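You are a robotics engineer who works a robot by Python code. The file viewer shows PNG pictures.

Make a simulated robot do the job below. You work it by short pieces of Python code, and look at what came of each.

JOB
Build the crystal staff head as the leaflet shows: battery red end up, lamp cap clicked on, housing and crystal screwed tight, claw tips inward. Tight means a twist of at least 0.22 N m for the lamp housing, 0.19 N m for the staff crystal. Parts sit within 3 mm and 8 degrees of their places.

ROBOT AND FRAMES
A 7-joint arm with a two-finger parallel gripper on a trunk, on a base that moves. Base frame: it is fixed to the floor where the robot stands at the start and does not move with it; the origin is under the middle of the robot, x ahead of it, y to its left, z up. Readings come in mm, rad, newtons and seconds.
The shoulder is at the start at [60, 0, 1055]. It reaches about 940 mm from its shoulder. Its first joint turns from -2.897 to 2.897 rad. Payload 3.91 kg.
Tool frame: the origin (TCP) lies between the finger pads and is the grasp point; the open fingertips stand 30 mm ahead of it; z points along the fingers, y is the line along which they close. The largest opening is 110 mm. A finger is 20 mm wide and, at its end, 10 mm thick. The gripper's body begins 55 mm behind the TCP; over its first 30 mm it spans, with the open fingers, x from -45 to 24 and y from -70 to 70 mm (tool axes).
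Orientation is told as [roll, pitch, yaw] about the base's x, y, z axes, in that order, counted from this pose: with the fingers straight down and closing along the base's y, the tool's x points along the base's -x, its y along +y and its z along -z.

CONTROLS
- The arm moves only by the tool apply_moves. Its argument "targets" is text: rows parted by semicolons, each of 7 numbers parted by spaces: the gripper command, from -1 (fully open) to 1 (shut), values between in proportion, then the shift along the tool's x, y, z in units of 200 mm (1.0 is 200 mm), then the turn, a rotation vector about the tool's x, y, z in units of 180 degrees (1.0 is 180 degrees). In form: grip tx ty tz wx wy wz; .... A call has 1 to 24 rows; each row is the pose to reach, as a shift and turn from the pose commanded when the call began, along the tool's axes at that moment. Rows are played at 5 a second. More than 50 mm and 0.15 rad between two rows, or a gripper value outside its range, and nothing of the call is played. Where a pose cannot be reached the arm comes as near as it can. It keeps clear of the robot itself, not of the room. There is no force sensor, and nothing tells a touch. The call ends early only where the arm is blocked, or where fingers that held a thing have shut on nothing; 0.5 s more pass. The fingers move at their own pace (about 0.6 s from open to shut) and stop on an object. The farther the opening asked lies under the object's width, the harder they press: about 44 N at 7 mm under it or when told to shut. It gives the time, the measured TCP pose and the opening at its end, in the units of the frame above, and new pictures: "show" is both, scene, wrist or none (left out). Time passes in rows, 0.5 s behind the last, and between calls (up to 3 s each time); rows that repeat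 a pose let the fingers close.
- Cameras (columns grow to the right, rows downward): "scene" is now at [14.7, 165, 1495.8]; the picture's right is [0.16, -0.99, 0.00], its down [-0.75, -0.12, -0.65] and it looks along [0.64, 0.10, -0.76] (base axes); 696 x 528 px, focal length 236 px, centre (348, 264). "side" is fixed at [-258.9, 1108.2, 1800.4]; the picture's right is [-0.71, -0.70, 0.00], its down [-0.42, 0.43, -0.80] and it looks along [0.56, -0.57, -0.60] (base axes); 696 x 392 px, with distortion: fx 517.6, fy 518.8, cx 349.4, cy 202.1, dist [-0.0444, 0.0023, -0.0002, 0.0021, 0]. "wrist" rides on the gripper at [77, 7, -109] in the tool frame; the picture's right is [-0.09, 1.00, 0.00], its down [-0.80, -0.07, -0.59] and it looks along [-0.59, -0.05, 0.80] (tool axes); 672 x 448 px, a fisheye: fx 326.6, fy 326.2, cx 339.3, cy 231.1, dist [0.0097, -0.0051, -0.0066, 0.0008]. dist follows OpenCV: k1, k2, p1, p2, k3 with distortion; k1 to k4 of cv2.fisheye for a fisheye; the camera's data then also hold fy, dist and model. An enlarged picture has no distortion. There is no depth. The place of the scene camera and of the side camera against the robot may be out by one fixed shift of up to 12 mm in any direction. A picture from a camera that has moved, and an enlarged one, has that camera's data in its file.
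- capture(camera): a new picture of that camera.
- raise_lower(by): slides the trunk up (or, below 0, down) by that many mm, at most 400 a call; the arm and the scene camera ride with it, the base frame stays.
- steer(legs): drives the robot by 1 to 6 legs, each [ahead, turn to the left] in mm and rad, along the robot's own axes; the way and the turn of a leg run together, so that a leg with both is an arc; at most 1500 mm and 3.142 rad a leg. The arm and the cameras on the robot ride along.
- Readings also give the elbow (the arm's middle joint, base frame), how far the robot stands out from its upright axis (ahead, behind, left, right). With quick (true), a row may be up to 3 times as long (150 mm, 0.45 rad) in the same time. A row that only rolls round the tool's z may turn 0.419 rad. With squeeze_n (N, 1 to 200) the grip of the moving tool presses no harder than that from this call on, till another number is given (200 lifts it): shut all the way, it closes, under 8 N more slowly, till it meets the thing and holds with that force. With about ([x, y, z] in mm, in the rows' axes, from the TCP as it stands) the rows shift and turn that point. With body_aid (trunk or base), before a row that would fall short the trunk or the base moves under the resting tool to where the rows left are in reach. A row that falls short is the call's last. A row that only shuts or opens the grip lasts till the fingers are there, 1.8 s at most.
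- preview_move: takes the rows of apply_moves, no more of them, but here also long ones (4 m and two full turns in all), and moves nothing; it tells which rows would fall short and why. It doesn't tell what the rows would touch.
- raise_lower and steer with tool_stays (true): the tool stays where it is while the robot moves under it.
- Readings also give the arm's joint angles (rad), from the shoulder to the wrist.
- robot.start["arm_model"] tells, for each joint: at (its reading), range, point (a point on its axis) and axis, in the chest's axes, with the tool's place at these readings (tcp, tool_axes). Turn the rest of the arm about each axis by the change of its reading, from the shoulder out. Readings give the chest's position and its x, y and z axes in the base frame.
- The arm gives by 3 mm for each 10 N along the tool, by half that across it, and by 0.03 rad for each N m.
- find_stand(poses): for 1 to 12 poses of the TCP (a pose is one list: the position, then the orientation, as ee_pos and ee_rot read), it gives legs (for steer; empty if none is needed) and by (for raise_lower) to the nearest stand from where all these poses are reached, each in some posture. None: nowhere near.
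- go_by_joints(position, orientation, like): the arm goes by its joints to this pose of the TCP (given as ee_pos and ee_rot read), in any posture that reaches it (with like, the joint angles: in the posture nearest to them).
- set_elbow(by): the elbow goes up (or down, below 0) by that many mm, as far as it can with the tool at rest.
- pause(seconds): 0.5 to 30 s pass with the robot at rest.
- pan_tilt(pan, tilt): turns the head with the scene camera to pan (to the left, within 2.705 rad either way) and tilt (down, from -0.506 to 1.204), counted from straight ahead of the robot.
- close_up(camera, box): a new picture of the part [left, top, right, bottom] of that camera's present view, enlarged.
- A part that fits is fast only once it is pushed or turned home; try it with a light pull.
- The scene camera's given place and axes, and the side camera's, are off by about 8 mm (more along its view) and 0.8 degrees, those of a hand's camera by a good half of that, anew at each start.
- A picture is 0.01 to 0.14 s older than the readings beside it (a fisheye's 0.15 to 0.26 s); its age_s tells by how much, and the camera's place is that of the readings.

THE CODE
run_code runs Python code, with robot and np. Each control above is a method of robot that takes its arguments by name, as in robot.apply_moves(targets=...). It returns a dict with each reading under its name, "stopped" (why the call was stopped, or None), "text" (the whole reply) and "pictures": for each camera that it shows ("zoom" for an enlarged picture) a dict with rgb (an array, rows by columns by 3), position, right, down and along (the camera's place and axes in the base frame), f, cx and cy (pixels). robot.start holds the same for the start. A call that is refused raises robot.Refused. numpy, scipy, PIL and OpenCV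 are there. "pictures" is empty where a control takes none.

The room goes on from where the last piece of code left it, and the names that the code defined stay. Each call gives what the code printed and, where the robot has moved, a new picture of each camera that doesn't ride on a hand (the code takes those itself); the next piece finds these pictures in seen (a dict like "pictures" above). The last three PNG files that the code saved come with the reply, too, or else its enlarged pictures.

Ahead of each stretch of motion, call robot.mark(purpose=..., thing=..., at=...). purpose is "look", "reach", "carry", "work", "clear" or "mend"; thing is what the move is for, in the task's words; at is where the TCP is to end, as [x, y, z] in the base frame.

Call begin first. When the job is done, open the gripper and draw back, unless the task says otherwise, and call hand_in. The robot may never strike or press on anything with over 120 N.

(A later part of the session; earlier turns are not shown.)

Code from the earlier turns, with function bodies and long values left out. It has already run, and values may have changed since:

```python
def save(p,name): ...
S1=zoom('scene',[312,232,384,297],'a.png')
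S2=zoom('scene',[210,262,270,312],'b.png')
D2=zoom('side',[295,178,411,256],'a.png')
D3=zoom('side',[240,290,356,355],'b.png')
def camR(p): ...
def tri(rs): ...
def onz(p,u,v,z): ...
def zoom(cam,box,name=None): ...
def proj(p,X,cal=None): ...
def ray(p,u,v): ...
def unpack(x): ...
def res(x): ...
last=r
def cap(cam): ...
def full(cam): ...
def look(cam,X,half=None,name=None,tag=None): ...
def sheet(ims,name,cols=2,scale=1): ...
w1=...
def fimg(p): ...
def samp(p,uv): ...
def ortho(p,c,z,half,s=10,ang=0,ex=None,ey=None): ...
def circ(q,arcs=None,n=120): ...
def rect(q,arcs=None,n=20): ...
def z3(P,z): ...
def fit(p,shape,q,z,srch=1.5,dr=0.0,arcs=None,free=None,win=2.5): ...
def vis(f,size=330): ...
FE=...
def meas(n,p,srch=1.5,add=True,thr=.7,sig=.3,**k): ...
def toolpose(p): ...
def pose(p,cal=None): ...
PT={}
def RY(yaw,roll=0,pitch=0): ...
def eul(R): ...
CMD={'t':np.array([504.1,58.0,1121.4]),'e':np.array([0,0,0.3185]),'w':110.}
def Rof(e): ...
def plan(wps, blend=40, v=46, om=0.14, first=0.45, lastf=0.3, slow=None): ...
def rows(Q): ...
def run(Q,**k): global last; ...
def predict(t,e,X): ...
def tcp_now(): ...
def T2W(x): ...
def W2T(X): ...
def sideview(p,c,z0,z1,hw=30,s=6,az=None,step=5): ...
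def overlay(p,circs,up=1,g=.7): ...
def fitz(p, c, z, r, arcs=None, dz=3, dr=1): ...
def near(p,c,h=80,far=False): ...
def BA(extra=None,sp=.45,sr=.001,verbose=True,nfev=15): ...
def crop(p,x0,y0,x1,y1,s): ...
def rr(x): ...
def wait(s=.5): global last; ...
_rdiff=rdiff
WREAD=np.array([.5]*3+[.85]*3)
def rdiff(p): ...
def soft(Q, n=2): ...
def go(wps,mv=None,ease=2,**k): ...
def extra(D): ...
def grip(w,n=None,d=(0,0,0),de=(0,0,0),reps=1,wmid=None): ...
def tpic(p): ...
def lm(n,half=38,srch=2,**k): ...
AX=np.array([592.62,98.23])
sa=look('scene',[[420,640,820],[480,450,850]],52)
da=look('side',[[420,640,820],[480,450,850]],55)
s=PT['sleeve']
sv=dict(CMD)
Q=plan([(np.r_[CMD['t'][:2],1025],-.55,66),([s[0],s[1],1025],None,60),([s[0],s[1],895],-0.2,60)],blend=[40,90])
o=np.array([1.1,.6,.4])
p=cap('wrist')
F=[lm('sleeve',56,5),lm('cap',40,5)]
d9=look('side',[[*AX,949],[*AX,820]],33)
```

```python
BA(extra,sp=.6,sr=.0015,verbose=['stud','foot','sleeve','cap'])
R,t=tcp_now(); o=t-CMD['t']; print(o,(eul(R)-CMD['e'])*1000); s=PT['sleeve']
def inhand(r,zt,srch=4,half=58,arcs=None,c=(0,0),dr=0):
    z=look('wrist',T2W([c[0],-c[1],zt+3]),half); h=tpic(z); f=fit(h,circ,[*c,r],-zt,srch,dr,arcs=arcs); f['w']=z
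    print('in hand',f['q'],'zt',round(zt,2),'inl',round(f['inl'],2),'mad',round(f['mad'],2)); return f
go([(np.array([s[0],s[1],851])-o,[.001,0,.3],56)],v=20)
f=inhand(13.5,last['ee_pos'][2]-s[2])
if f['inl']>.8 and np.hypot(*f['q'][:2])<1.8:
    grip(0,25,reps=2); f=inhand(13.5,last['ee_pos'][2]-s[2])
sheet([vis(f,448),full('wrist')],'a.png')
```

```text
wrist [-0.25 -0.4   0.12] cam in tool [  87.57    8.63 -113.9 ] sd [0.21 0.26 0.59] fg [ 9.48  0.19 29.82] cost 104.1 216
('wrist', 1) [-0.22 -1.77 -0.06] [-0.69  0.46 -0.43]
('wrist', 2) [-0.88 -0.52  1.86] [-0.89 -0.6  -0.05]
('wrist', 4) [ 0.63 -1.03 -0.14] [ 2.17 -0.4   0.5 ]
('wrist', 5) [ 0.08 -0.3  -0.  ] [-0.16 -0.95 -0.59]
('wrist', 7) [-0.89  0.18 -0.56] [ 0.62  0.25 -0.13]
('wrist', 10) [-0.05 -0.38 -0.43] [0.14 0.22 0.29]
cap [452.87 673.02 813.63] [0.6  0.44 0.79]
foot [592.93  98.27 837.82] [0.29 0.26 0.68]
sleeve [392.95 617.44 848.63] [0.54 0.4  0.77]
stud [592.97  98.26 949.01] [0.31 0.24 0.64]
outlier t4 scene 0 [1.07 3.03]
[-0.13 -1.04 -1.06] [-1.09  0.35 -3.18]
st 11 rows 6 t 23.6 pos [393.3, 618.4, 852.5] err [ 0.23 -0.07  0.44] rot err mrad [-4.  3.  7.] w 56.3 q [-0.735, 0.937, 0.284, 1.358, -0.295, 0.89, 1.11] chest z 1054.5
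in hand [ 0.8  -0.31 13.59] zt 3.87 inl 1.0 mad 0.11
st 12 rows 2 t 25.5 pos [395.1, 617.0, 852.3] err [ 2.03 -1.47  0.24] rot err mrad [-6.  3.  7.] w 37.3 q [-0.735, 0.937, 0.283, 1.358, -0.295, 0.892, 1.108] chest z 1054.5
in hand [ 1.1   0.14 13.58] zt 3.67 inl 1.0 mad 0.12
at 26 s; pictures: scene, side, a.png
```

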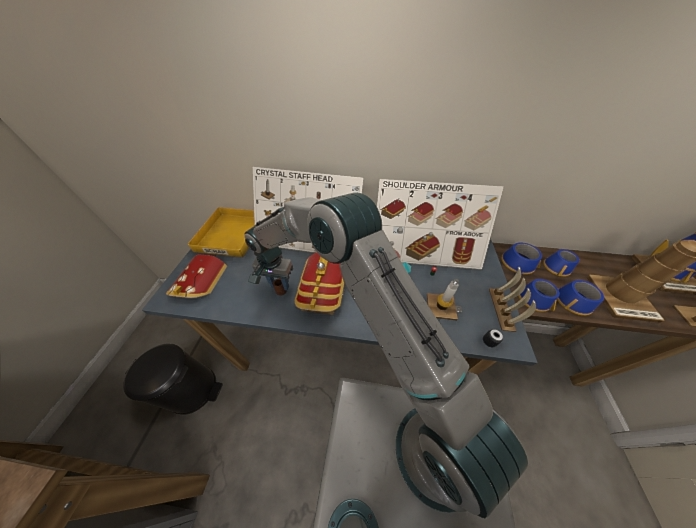

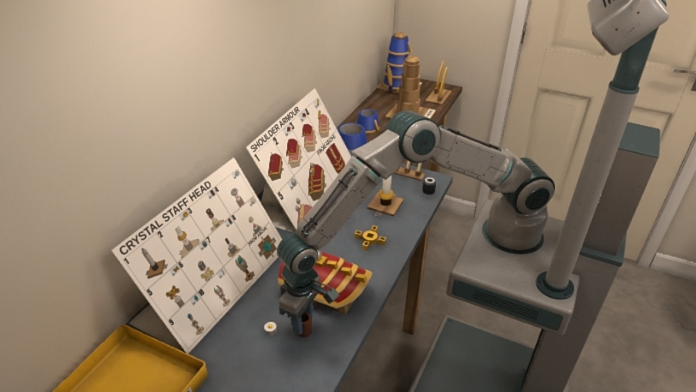

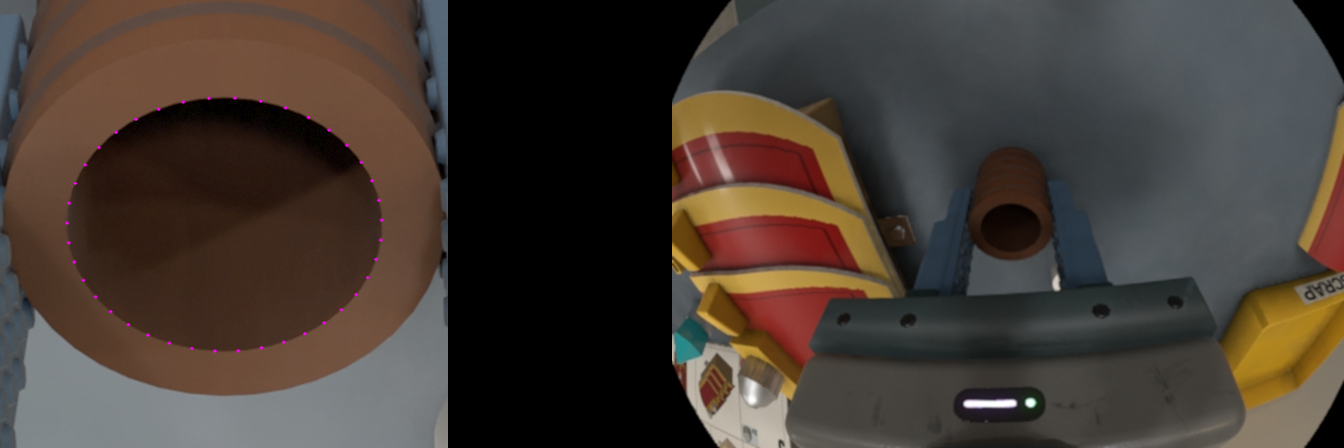

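```python
def byradius(f,r):
    t=pose(f['p'])[1]; X=np.r_[f['q'][:2],f['z']]; return t+(X-t)*r/f['q'][2]
HS=byradius(f,13.5); print(HS)
def H2W(h,yaw): return RY(yaw)@(np.array(h)*[1,-1,-1])
AX=(PT['stud'][:2]+PT['foot'][:2])/2; o=np.array([1.25,.45,.5]); e=np.array([0,-.001,-.55]); c=AX-H2W(HS,-.55)[:2]
robot.mark(purpose='carry',thing='brown sleeve',at=[float(c[0]),float(c[1]),905])
go([(np.r_[CMD['t'][:2],1045],None,0),(np.r_[c,1040]-o,e,0),(np.r_[c,993]-o,e,0)],blend=[80,25],slow=[(-22,14)])
p=cap('wrist'); f=inhand(13.5,3.0); print(byradius(f,13.5))
s13=look('scene',[[*AX,980],[*AX,800]],44); d13=look('side',[[*AX,1000],[*AX,830]],33)
FE['s13']=(circ,[*AX,13.45],990)
F=[meas('s13',f['w'],2.5),meas('s13',s13,2.5),meas('s13',d13,2.5),lm('bat'),lm('hous'),lm('silver'),lm('tabL',arcs=[0,1,2],free=[0,1,2,3],sig=3),meas('bat',s13),meas('bat',d13),meas('hous',d13)]
BA(extra,sp=.7,sr=.0015,verbose=['s13','stud','foot'])
R,t=tcp_now(); print(t,eul(R)*1000,t-CMD['t'],W2T(PT['s13']))
w13=look('wrist',[[*AX,950],[*AX,880]],50)
sheet([overlay(w13,[[*AX,PT['s13'][2]-50,19],[*AX,852,19]]),f['w'],s13,d13],'a.png')
```

```text
[ 1.63  0.08 -2.96]
st 13 rows 22 t 30.0 pos [594.6, 96.3, 994.9] err [ 1.46 -0.73  2.4 ] rot err mrad [ 4.  2. -1.] w 37.3 q [0.098, 0.26, -0.098, 2.073, 0.038, 0.808, 0.653] chest z 1054.7
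in hand [ 1.61  0.08 13.5 ] zt 3.0 inl 1.0 mad 0.13
[ 1.63  0.08 -2.97]
s13 wrist 13 [593.12  97.32  13.51] 1.0 0.29 
s13 scene 13 [592.44  97.09  13.44] 1.0 0.08 
s13 side 13 [592.9   97.56  13.36] 0.99 0.06 
bat wrist 13 [719.94 162.05   3.06] 1.0 0.07 
hous wrist 13 [543.12 -61.14  16.08] 1.0 0.06 
silver wrist 13 [625.11 363.08  13.52] 1.0 0.13 
tabL wrist 13 [573.76 151.49   0.34  22.92  20.6 ] 1.0 0.03 
bat scene 13 [719.28 161.76   3.08] 1.0 0.04 
bat side 13 [719.36 161.76   3.01] 1.0 0.05 
hous side 13 [543.15 -61.14  16.09] 1.0 0.05 
wrist [-0.27 -0.39  0.1 ] cam in tool [  87.6     8.61 -113.84] sd [0.21 0.26 0.61] fg [ 9.48  0.18 29.82] cost 118.5 233
('wrist', 2) [-0.77 -0.49  1.88] [-0.9  -0.55  0.16]
('wrist', 4) [ 0.58 -1.04 -0.21] [ 2.2  -0.38  0.81]
('wrist', 5) [ 0.06 -0.32 -0.15] [-0.13 -0.95 -0.28]
('wrist', 7) [-0.59  0.18 -0.53] [0.61 0.28 0.25]
('wrist', 10) [-0.01 -0.48 -0.51] [0.13 0.23 0.42]
('wrist', 13) [-0.67  0.29  0.05] [ 0.16 -0.26 -0.3 ]
foot [592.97  98.3  838.15] [0.31 0.27 0.69]
s13 [593.2   97.12 989.83] [0.41 0.33 0.73]
stud [592.99  98.28 949.32] [0.33 0.26 0.66]
outlier t4 scene 0 [1.03 3.09]
[594.6   96.34 992.86] [   3.32    1.37 -550.75] [ 1.46 -0.7   0.36] [ 1.6  -0.08  3.03]
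at 30 s; pictures: scene, side, a.png
```

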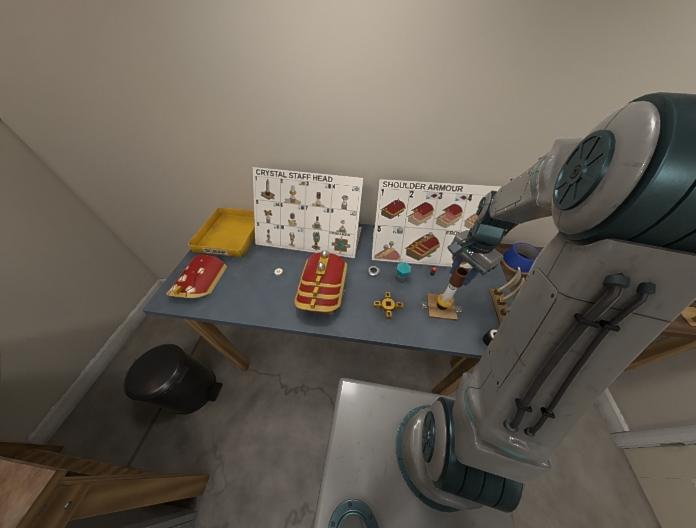

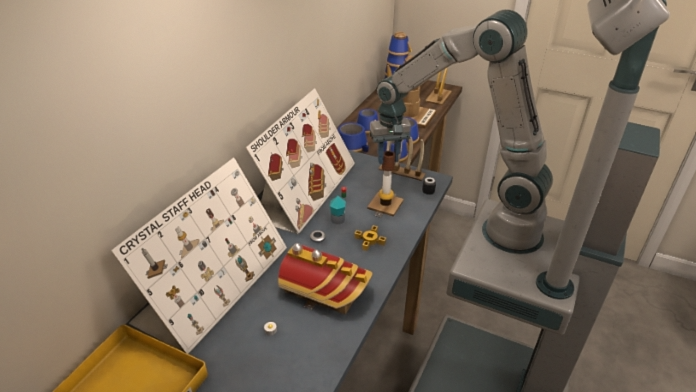

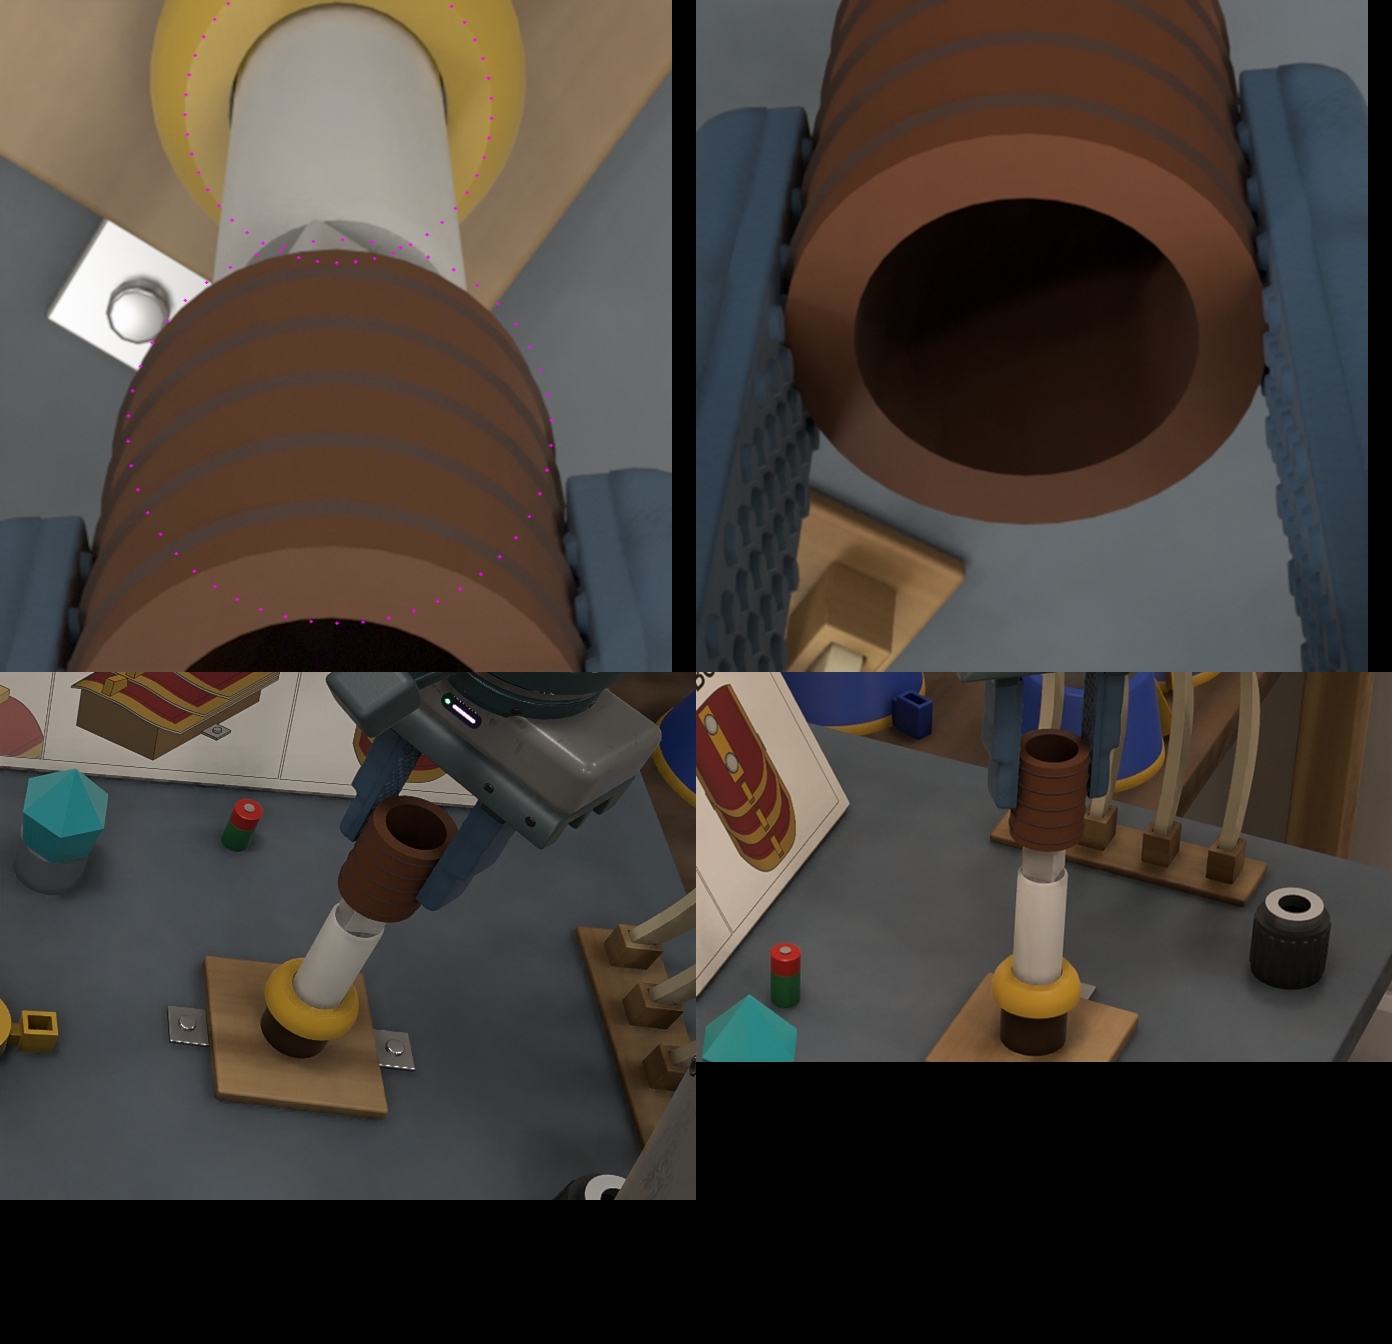

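```python
WREAD[:]=.5
zb=PT['s13'][2]-50
B=[fit(p_,circ,[*PT['s13'][:2],19],zb,1.5,arcs=near(p_,AX,60),free=[0,1]) for p_ in (w13,s13,d13)]; print([(b['q'],round(b['inl'],2)) for b in B])
d=AX-(B[0]['q'][:2]+PT['s13'][:2])/2; print(d)
assert np.abs(d).max()<1.6
c=CMD['t'][:2]+d; e=CMD['e']+[-.001,0,0]
go([(np.r_[c,CMD['t'][2]-2],e,0),(np.r_[c,905.2],e,0)],blend=1,v=9,slow=[(3,2.5)])
p=cap('wrist'); f=inhand(19,3.0,c=HS[:2],srch=1.5,arcs=[(-120,120)]); print(byradius(f,19))
d14=look('side',[[*AX,949],[*AX,820]],33)
sheet([f['w'],overlay(d14,[[*AX,902.1,19]])],'a.png')
```

```text
[(array([593.33,  97.31,  19.  ]), 0.94), (array([593.35,  97.25,  19.  ]), 1.0), (array([593.39,  97.41,  19.  ]), 0.9)]
[-0.31  1.05]
st 14 rows 15 t 33.1 pos [594.3, 97.8, 904.8] err [ 1.47 -0.28 -0.4 ] rot err mrad [ 5.  2. -1.] w 37.3 q [0.108, 0.431, -0.084, 2.142, 0.07, 0.572, 0.627] chest z 1054.7
in hand [ 1.61  0.06 18.97] zt 3.0 inl 0.82 mad 0.15
[ 1.49  0.08 -3.17]
at 33 s; pictures: scene, side, a.png
```

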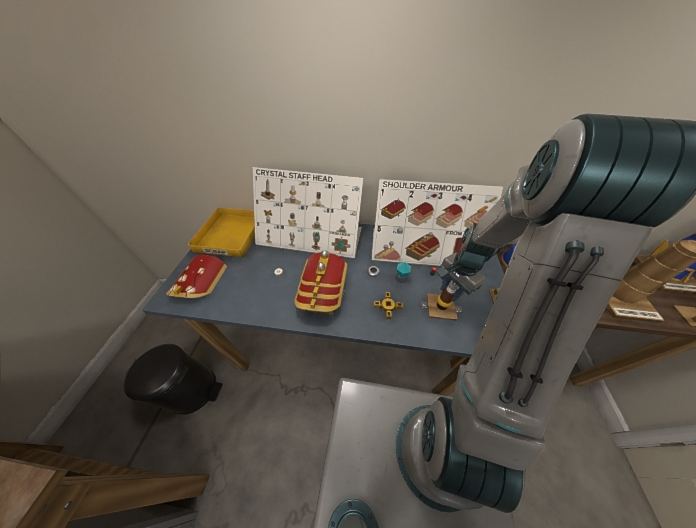

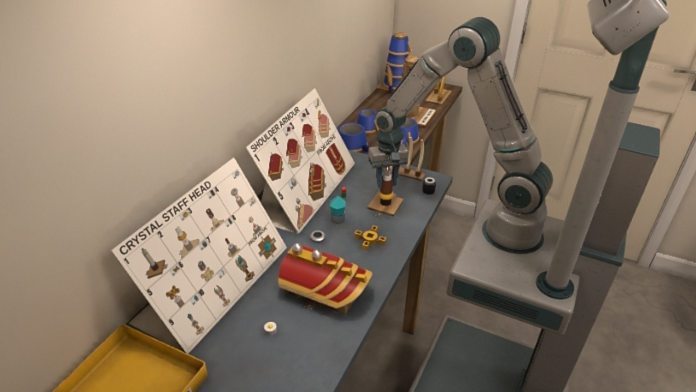

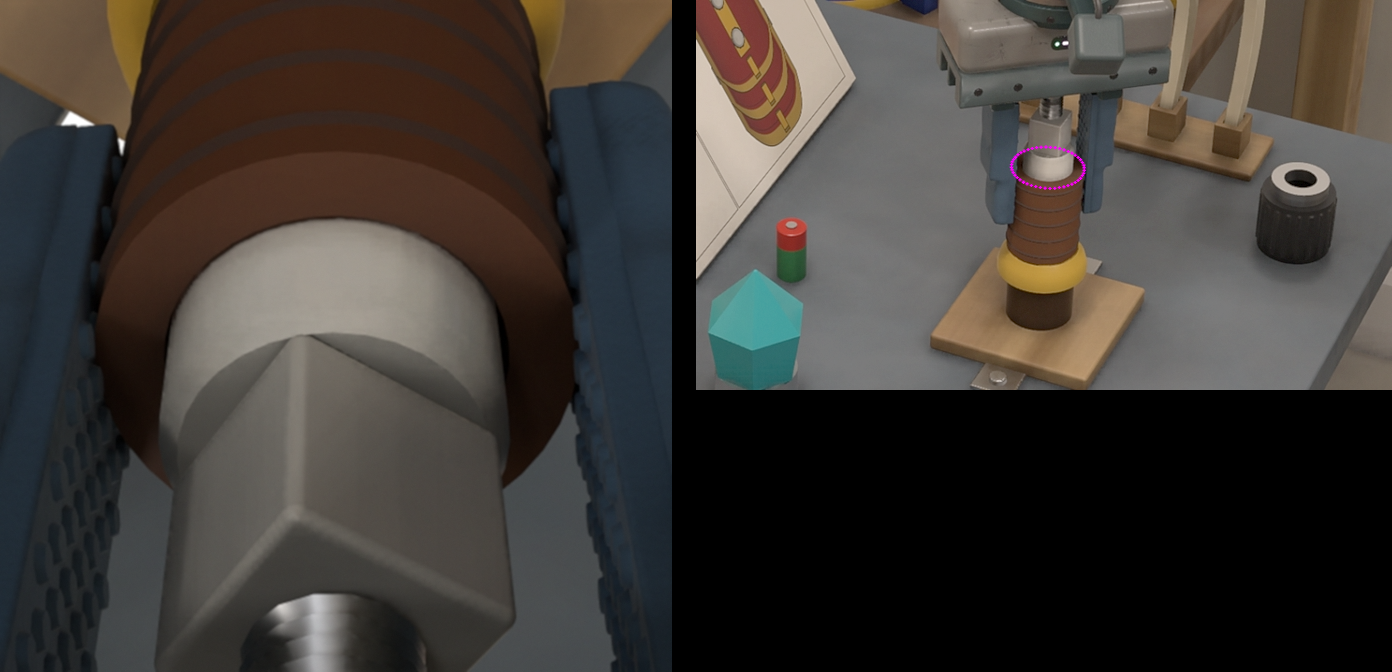

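```python
robot.mark(purpose='clear',thing='brown sleeve',at=[594,97.5,1005])
grip(66)
s=PT['silver']; robot.mark(purpose='reach',thing='silver ring',at=[float(s[0]),float(s[1]),830.5])
o=np.array([1.,-.3,.2])
go([(np.r_[CMD['t'][:2],1012],-.55,66),(np.array([s[0],s[1],985])-o,0.1,70),(np.array([s[0],s[1],855])-o,0.15,70)],blend=[30,70])
p=cap('wrist'); print(_rdiff(p)*[1000,1000,1000,1,1,1])
F=[lm('silver',56,5),lm('cross',50,3)]
F+=[meas(n,F[1]['p'],2) for n in('sN','sF','sL','sR')]
BA(extra,sp=.8,sr=.0015,verbose=['silver','stud','cross'])
R,t=tcp_now(); o=t-CMD['t']; print(o,(eul(R)-CMD['e'])*1000)
sheet([overlay(F[0]['p'],[[*PT['silver'],13.5]]),F[1]['p'],p],'a.png')
```

```text
st 15 rows 1 t 33.7 pos [593.3, 97.5, 906.1] err [ 0.47 -0.58  0.9 ] rot err mrad [ 5.  2. -1.] w 66.0 q [0.108, 0.429, -0.084, 2.143, 0.07, 0.571, 0.627] chest z 1054.7
st 16 rows 15 t 37.0 pos [625.1, 360.6, 854.7] err [ 1.25 -1.65 -0.1 ] rot err mrad [ 4.  0. -1.] w 69.2 q [-0.22, 0.766, 0.127, 1.676, -0.133, 0.707, 0.583] chest z 1055.4
[-0.45 -0.77  0.04  0.16 -1.38  0.28]
silver wrist 16 [623.79 363.16  13.36] 1.0 0.09 
cross wrist 16 [510.19 261.12  20.77] 0.57 0.12 BAD
numpy/_core/fromnumeric.py:3860: RuntimeWarning: Mean of empty slice.
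  return _methods._mean(a, axis=axis, dtype=dtype,
numpy/_core/_methods.py:144: RuntimeWarning: invalid value encountered in scalar divide
  ret = ret.dtype.type(ret / rcount)
sN wrist 16 [478.13 245.56   0.42  18.6   14.6 ] 0.0 nan BAD
sF wrist 16 [543.53 276.15   0.42  18.59  14.74] 1.0 0.1 
sL wrist 16 [516.15 314.35   0.34 -36.71  49.27] 0.1 0.28 BAD
sR wrist 16 [526.32 225.28   0.42  14.77  18.49] 0.68 0.05 BAD
wrist [-0.24 -0.39  0.07] cam in tool [  87.48    8.64 -113.81] sd [0.2  0.26 0.61] fg [ 9.48  0.16 29.82] cost 113.3 237
('wrist', 4) [ 0.63 -1.36 -0.07] [ 2.09 -0.19  0.63]
('wrist', 5) [ 0.17 -0.38 -0.25] [-0.19 -0.74 -0.46]
('wrist', 7) [-0.84  0.14 -0.63] [0.56 0.41 0.02]
('wrist', 10) [-0.12 -0.39 -0.61] [-0.23  0.3   0.21]
('wrist', 13) [-0.92  0.2  -0.04] [ 0.11 -0.12 -0.54]
('wrist', 16) [-0.58 -0.08  0.56] [ 0.01 -1.17  1.21]
cross [510.01 258.79 817.96] [0.35 0.27 0.67]
silver [624.69 362.05 811.98] [0.43 0.31 0.71]
stud [593.03  98.38 948.97] [0.34 0.26 0.66]
outlier t4 scene 0 [1.   3.09]
[ 1.1  -1.44  0.82] [ 3.98  0.7  -0.48]
at 37 s; pictures: scene, side, a.png
```

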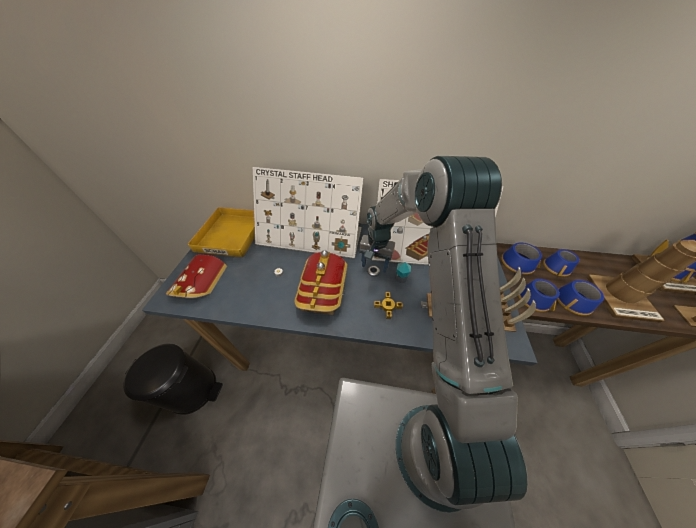

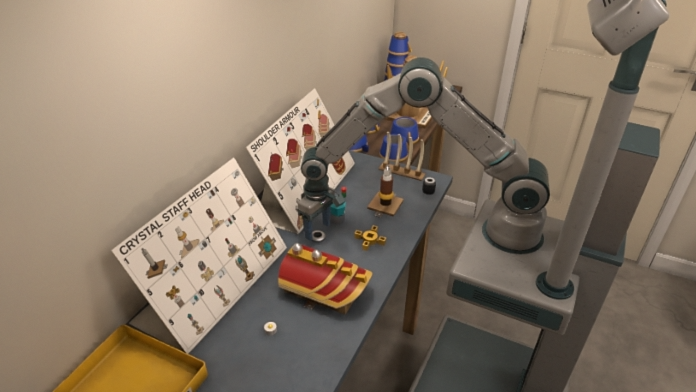

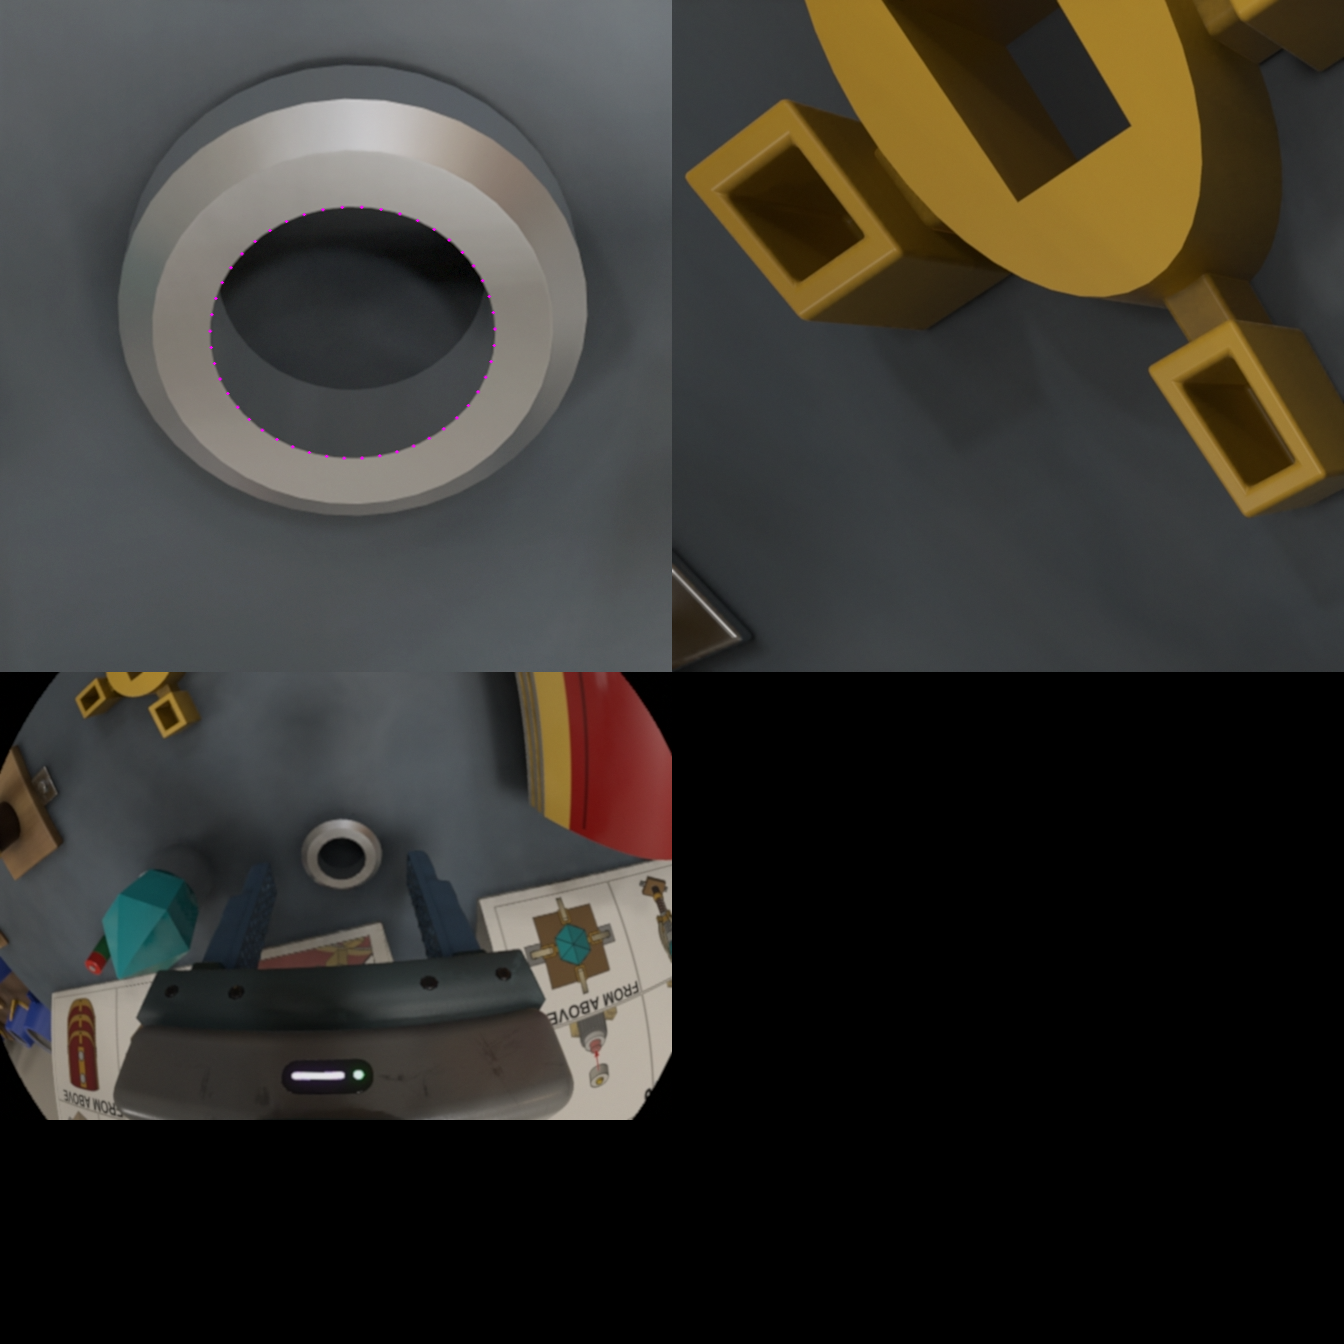

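```python
s=PT['silver']
go([(np.array([s[0],s[1],830.2])-o*[1,.8,.6],[-.001,0,.15],66)],v=14)
f=inhand(13.5,18.2); H=byradius(f,13.5); print(H)
if f['inl']>.8 and np.hypot(*H[:2])<1.8 and H[2]>-19.6:
    grip(0,20,reps=2); f=inhand(13.5,-H[2]); HS=byradius(f,13.5); print(HS)
sheet([vis(f,448),full('wrist')],'a.png')
```

```text
st 17 rows 6 t 38.4 pos [623.9, 362.6, 830.5] err [ 0.31 -0.6   0.79] rot err mrad [ 5.  0. -1.] w 66.1 q [-0.229, 0.813, 0.12, 1.672, -0.138, 0.661, 0.588] chest z 1055.4
in hand [-0.27  0.1  13.52] zt 18.2 inl 1.0 mad 0.14
[ -0.12   0.09 -17.98]
st 18 rows 2 t 40.2 pos [624.0, 363.0, 830.3] err [ 0.41 -0.2   0.59] rot err mrad [ 2. -1.  1.] w 44.4 q [-0.23, 0.815, 0.117, 1.67, -0.138, 0.665, 0.59] chest z 1055.4
in hand [-0.17  0.06 13.52] zt 17.98 inl 1.0 mad 0.11
[ -0.02   0.04 -17.74]
at 40 s; pictures: scene, side, a.png
```

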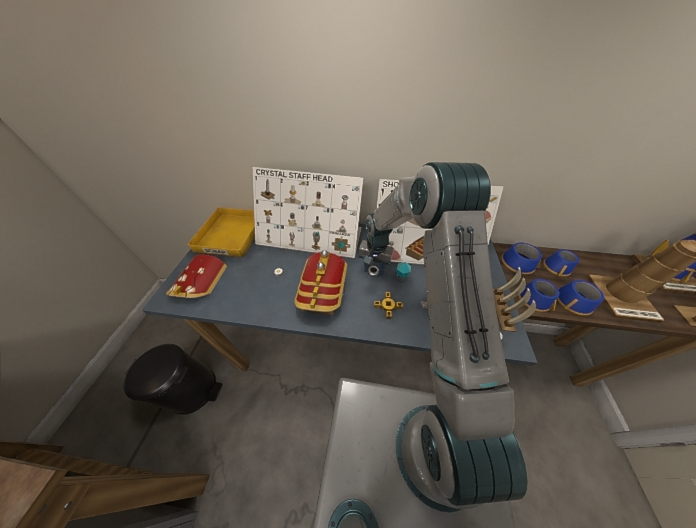

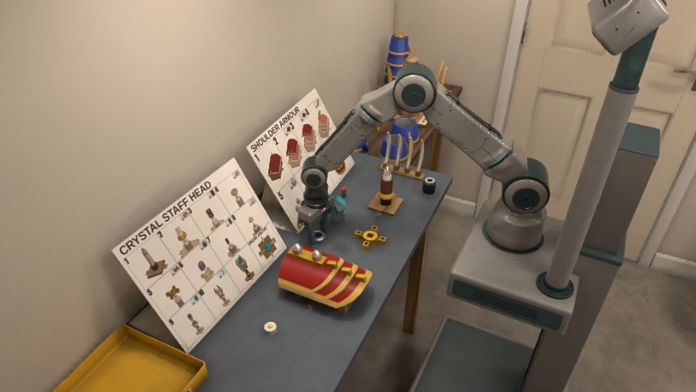

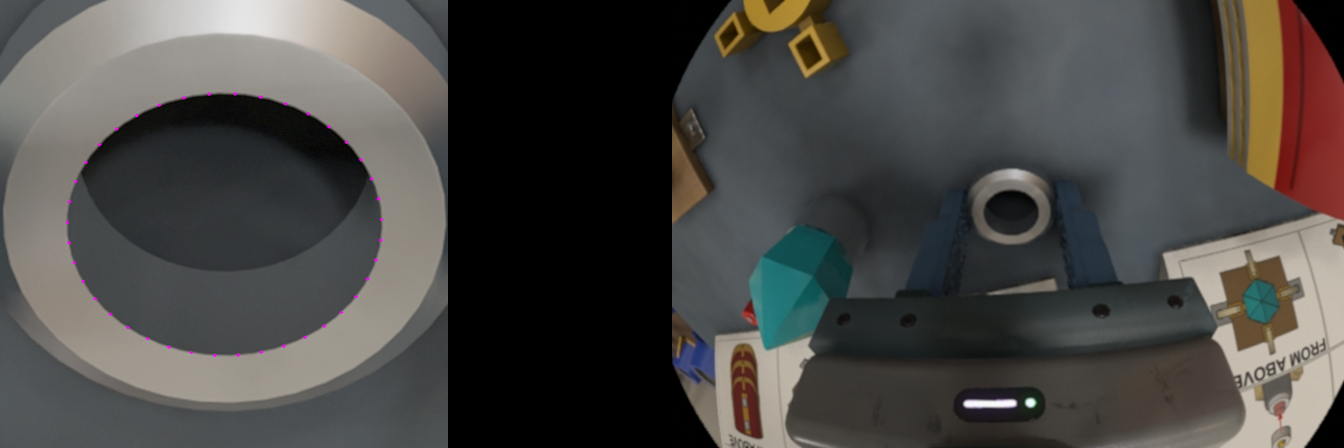

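```python
def axis(): return (PT['stud'][:2]+PT['foot'][:2])/2
AX=axis(); o=np.array([1.3,-.5,.4]); e=np.array([-.002,-.001,-.55]); c=AX-H2W(HS,-.55)[:2]
robot.mark(purpose='carry',thing='silver ring',at=[float(c[0]),float(c[1]),934])
go([(np.r_[CMD['t'][:2]+[-5,0],1000],0.1,0),(np.r_[c,1015]-o,e,0),(np.r_[c,972]-o,e,0)],blend=[60,22],slow=[(-22,14)])
p=cap('wrist'); f=inhand(13.5,-HS[2]); HS=byradius(f,13.5); print(HS)
F=[meas('stud',f['w'],2,sig=.6),lm('bat'),lm('hous'),lm('tabL',arcs=[0,1,2],free=[0,1,2,3],sig=3)]
BA(extra,sp=.8,sr=.0015,verbose=['stud','foot']); AX=axis()
R,t=tcp_now(); print(t,eul(R)*1000,t-CMD['t']); Xr=T2W(HS*[1,-1,-1]); print('ring',Xr,'need',AX-Xr[:2])
sheet([overlay(f['w'],[[*PT['stud'],5],[*AX,Xr[2],13.5]]),p],'a.png')
```

```text
st 19 rows 16 t 43.6 pos [593.2, 98.0, 972.6] err [ 1.51 -0.93  1.  ] rot err mrad [3. 1. 4.] w 44.4 q [0.093, 0.293, -0.099, 2.098, 0.045, 0.752, 0.646] chest z 1055.4
in hand [-0.    0.04 13.51] zt 17.74 inl 1.0 mad 0.08
[  0.08   0.03 -17.63]
stud wrist 19 [592.4   99.22   5.  ] 1.0 0.21 
bat wrist 19 [718.45 162.83   3.05] 1.0 0.07 
hous wrist 19 [542.56 -60.08  16.03] 1.0 0.09 
tabL wrist 19 [572.68 152.01   0.35  22.8   20.6 ] 1.0 0.02 
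wrist [-0.24 -0.39  0.08] cam in tool [  87.46    8.64 -113.75] sd [0.2  0.26 0.6 ] fg [ 9.47  0.15 29.82] cost 116.8 245
('wrist', 5) [ 0.16 -0.32 -0.21] [-0.22 -0.66 -0.45]
('wrist', 7) [-0.89  0.33 -0.53] [0.53 0.51 0.03]
('wrist', 10) [-0.11 -0.37 -0.58] [-0.25  0.35  0.2 ]
('wrist', 13) [-0.97  0.32  0.08] [ 0.07 -0.03 -0.53]
('wrist', 16) [-0.59 -0.05  0.63] [-0.04 -1.12  1.21]
('wrist', 19) [-1.08 -1.51 -0.55] [ 0.57 -0.72  0.01]
foot [592.91  98.45 837.76] [0.31 0.26 0.69]
stud [593.04  98.44 948.91] [0.33 0.26 0.65]
outlier t4 scene 0 [1.  3.1]
[593.3   97.44 972.49] [   2.09    0.77 -547.02] [ 1.61 -1.49  0.89]
ring [593.23  97.49 954.87] need [-0.25  0.96]
at 44 s; pictures: scene, side, a.png
```

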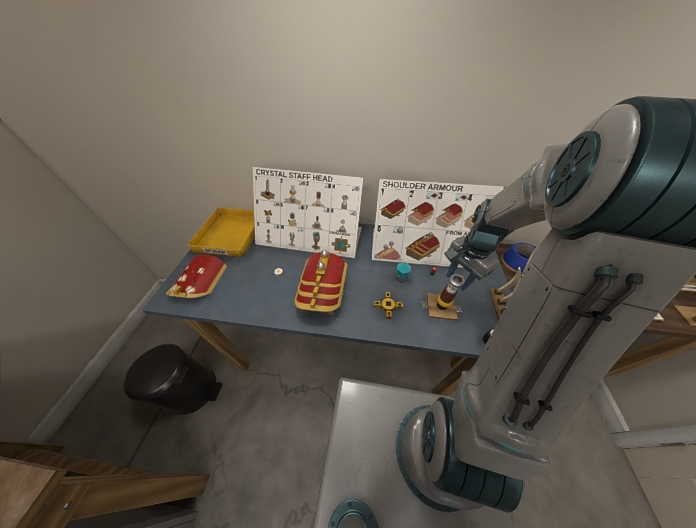

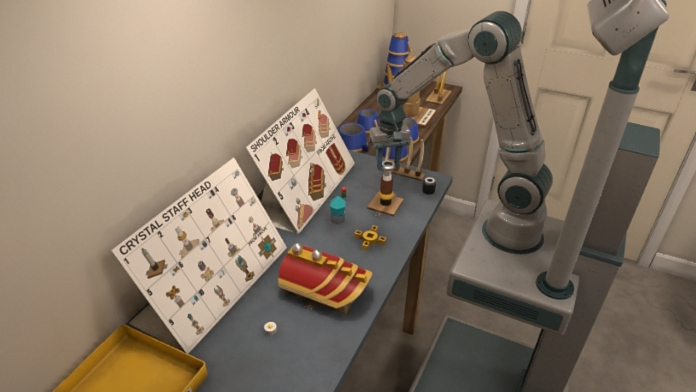

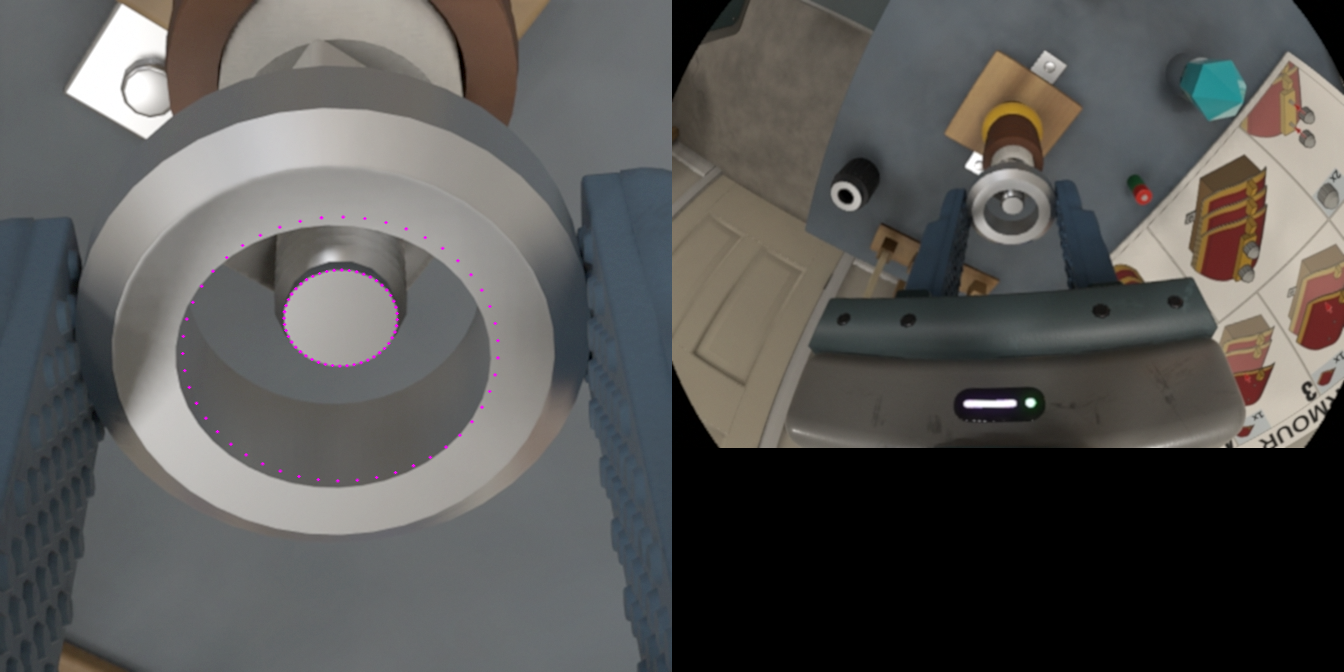

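```python
c=CMD['t'][:2]+(AX-Xr[:2]); e=CMD['e'].copy(); zf=CMD['t'][2]-(Xr[2]-915.8)
go([(np.r_[c,CMD['t'][2]-2],e,0),(np.r_[c,zf],e,0)],blend=1,v=8,slow=[(3,2.5)])
p=cap('wrist'); f=inhand(19,-HS[2],c=HS[:2],srch=1.5,arcs=[(-120,120)]); print(byradius(f,19))
d20=look('side',[[*AX,949],[*AX,820]],33); s20=look('scene',[[*AX,949],[510,258,810]],44)
F=[meas('stud',look('wrist',PT['stud']-[0,0,8],44),2,sig=.6),lm('bat'),lm('hous'),lm('tabL',arcs=[0,1,2],free=[0,1,2,3],sig=3)]
BA(extra,sp=.8,sr=.0015,verbose=['stud','foot']); AX=axis()
R,t=tcp_now(); print(t,eul(R)*1000,t-CMD['t']); Xr=T2W(HS*[1,-1,-1]); print('ring',Xr,'need',AX-Xr[:2])
w20=F[0]['p']
sheet([overlay(w20,[[*AX,935.8,.345,17,17]]),overlay(d20,[[*AX,915.8,19]]),s20],'a.png')
hq=[fit(p_,rect,[*PT['cross'][:2],.425,18,18],PT['cross'][2],1,1) for p_ in (w1[3],s20,S1,D2)]; print([(np.round(h_['q'],3).tolist(),h_['inl']) for h_ in hq])
print(np.arctan2(*(PT['sF']-PT['sN'])[[1,0]]),np.arctan2(*(PT['sL']-PT['sR'])[[1,0]])-np.pi/2,np.arctan2(*(PT['tabL']-PT['tabR'])[[1,0]])-np.pi/2,np.linalg.norm(PT['sF']-PT['sN']),np.linalg.norm(PT['sL']-PT['sR']))
```

```text
st 20 rows 10 t 45.7 pos [592.9, 99.3, 933.8] err [ 1.47 -0.59  1.27] rot err mrad [3. 1. 4.] w 44.4 q [0.094, 0.367, -0.094, 2.129, 0.058, 0.648, 0.639] chest z 1055.4
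in hand [ 0.04  0.07 18.92] zt 17.63 inl 0.58 mad 0.34
[ -0.32   0.1  -18.17]
stud wrist 20 [592.43  99.74   4.88] 0.32 0.56 BAD
bat wrist 20 [719.83 162.53   3.05] 1.0 0.08 
hous wrist 20 [544.15 -60.14  15.97] 1.0 0.07 
tabL wrist 20 [574.19 151.55   0.35  22.78  20.6 ] 1.0 0.03 
wrist [-0.24 -0.39  0.08] cam in tool [  87.46    8.64 -113.76] sd [0.2  0.26 0.6 ] fg [ 9.47  0.15 29.82] cost 118.9 251
('wrist', 7) [-0.88  0.3  -0.41] [0.58 0.55 0.02]
('wrist', 10) [-0.11 -0.35 -0.56] [-0.24  0.36  0.21]
('wrist', 13) [-0.95  0.29  0.21] [ 0.12  0.01 -0.55]
('wrist', 16) [-0.59 -0.04  0.68] [-0.01 -1.09  1.2 ]
('wrist', 19) [-1.06 -1.54 -0.43] [ 0.61 -0.69 -0.01]
('wrist', 20) [-0.84 -0.15 -1.21] [-0.68 -0.39  0.25]
foot [592.95  98.49 837.76] [0.31 0.26 0.69]
stud [593.07  98.49 948.91] [0.32 0.25 0.65]
outlier t4 scene 0 [1.01 3.09]
[592.74  99.05 933.84] [   1.48    0.65 -546.45] [ 1.3  -0.83  1.31]
ring [592.66  99.1  916.21] need [ 0.35 -0.61]
[([510.026, 258.895, 0.422, 18.564, 18.591], 1.0), ([509.651, 258.922, 0.422, 18.441, 18.453], 1.0), ([510.004, 258.854, 0.425, 18.549, 18.588], 1.0), ([510.123, 258.881, 0.423, 18.464, 18.422], 1.0)]
0.4221933679205473 0.42173706039013514 0.3455023864989495 74.02547227126158 74.06926267984608
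at 46 s; pictures: scene, side, a.png
```

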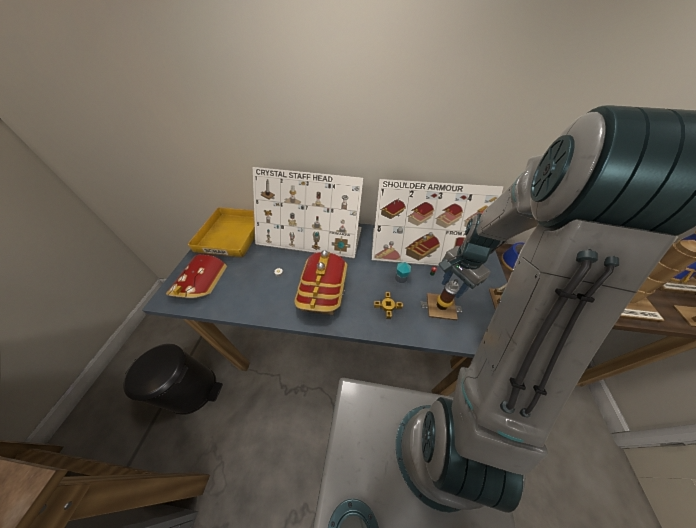

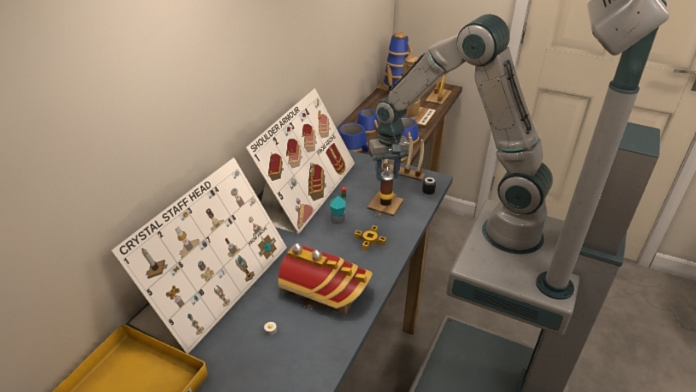

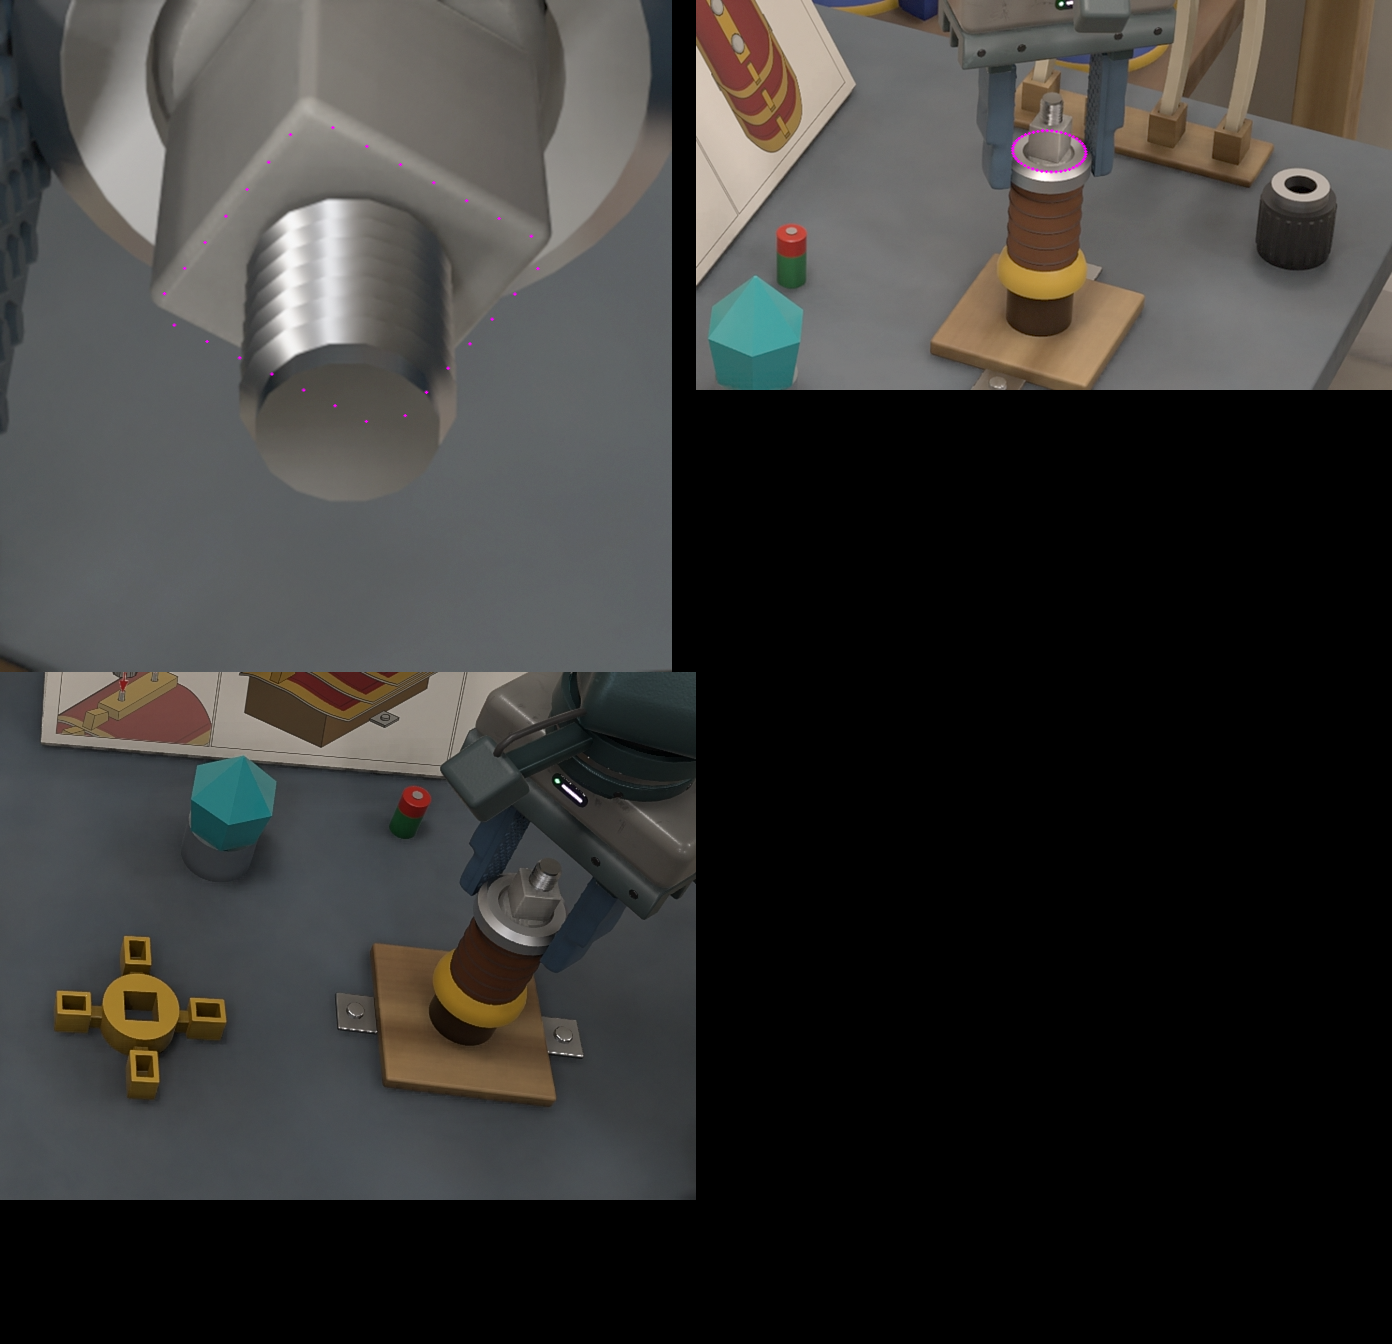

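```python
for z_ in (934.3,934.8):
    f=fit(w20,rect,[*AX,.345,17.6,17.6],z_,.6,.3); print(z_,np.round(f['q'],3).tolist(),f['inl'])
robot.mark(purpose='clear',thing='silver ring',at=[593,98.5,1005])
grip(70)
s=PT['cross']; robot.mark(purpose='reach',thing='claw holder',at=[float(s[0]),float(s[1]),831])
o=np.array([1.1,-1.2,.6])
go([(np.r_[CMD['t'][:2],1015],-.55,84),(np.array([s[0],s[1],990])-o,0.3,110),(np.array([s[0],s[1],862])-o,0.422,110)],blend=[25,60])
p=cap('wrist'); print(_rdiff(p)*[1000,1000,1000,1,1,1])
F=[lm('cross',50,4)]+[lm(n,30,2.5) for n in('sN','sF','sL','sR')]
BA(extra,sp=.8,sr=.0015,verbose=['stud','cross'])
R,t=tcp_now(); o=t-CMD['t']; print(o,(eul(R)-CMD['e'])*1000)
sheet([overlay(F[0]['p'],[[*PT['cross'],21]]),F[1]['p'],p],'a.png')
```

```text
934.3 [592.991, 98.408, 0.347, 17.602, 17.618] 0.6875
934.8 [592.68, 98.641, 0.347, 17.523, 17.54] 0.6875
st 21 rows 1 t 46.3 pos [592.0, 100.0, 933.0] err [0.57 0.11 0.47] rot err mrad [1. 1. 4.] w 70.4 q [0.093, 0.368, -0.094, 2.129, 0.058, 0.646, 0.639] chest z 1055.3
st 22 rows 14 t 49.2 pos [510.7, 258.9, 862.1] err [ 1.78 -1.19  0.7 ] rot err mrad [ 1. -1.  1.] w 108.2 q [-0.169, 0.499, 0.122, 2.222, -0.141, 0.428, 0.304] chest z 1055.4
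[ 1.51 -3.34  1.89  0.27 -0.27  0.11]
cross wrist 22 [510.61 259.03  20.95] 0.94 0.16 
sN wrist 22 [476.8  244.17   0.42  18.88  15.62] 0.78 0.07 BAD
sF wrist 22 [544.13 274.18   0.42  18.88  14.95] 0.91 0.16 
sL wrist 22 [495.53 292.87   0.42  14.56  18.64] 0.97 0.17 
sR wrist 22 [525.67 225.35   0.42  14.97  18.87] 0.93 0.13 
wrist [-0.26 -0.41  0.09] cam in tool [  87.53    8.7  -113.79] sd [0.19 0.26 0.58] fg [ 9.48  0.16 29.82] cost 124.7 259
('wrist', 10) [-0.2  -0.26 -0.54] [-0.08  0.4   0.17]
('wrist', 13) [-0.87  0.31  0.19] [ 0.18  0.01 -0.55]
('wrist', 16) [-0.54 -0.12  0.53] [ 0.14 -1.09  1.16]
('wrist', 19) [-0.99 -1.54 -0.43] [ 0.68 -0.68 -0.01]
('wrist', 20) [-0.82 -0.19 -1.22] [-0.61 -0.39  0.24]
('wrist', 22) [ 0.64 -2.09  1.11] [-0.68 -0.25  0.26]
cross [510.13 258.88 817.97] [0.33 0.23 0.64]
stud [593.14  98.52 948.92] [0.31 0.24 0.63]
outlier t4 scene 0 [1.   3.12]
[ 0.82 -1.17  0.85] [0.72 0.5  0.22]
at 49 s; pictures: scene, side, a.png
```

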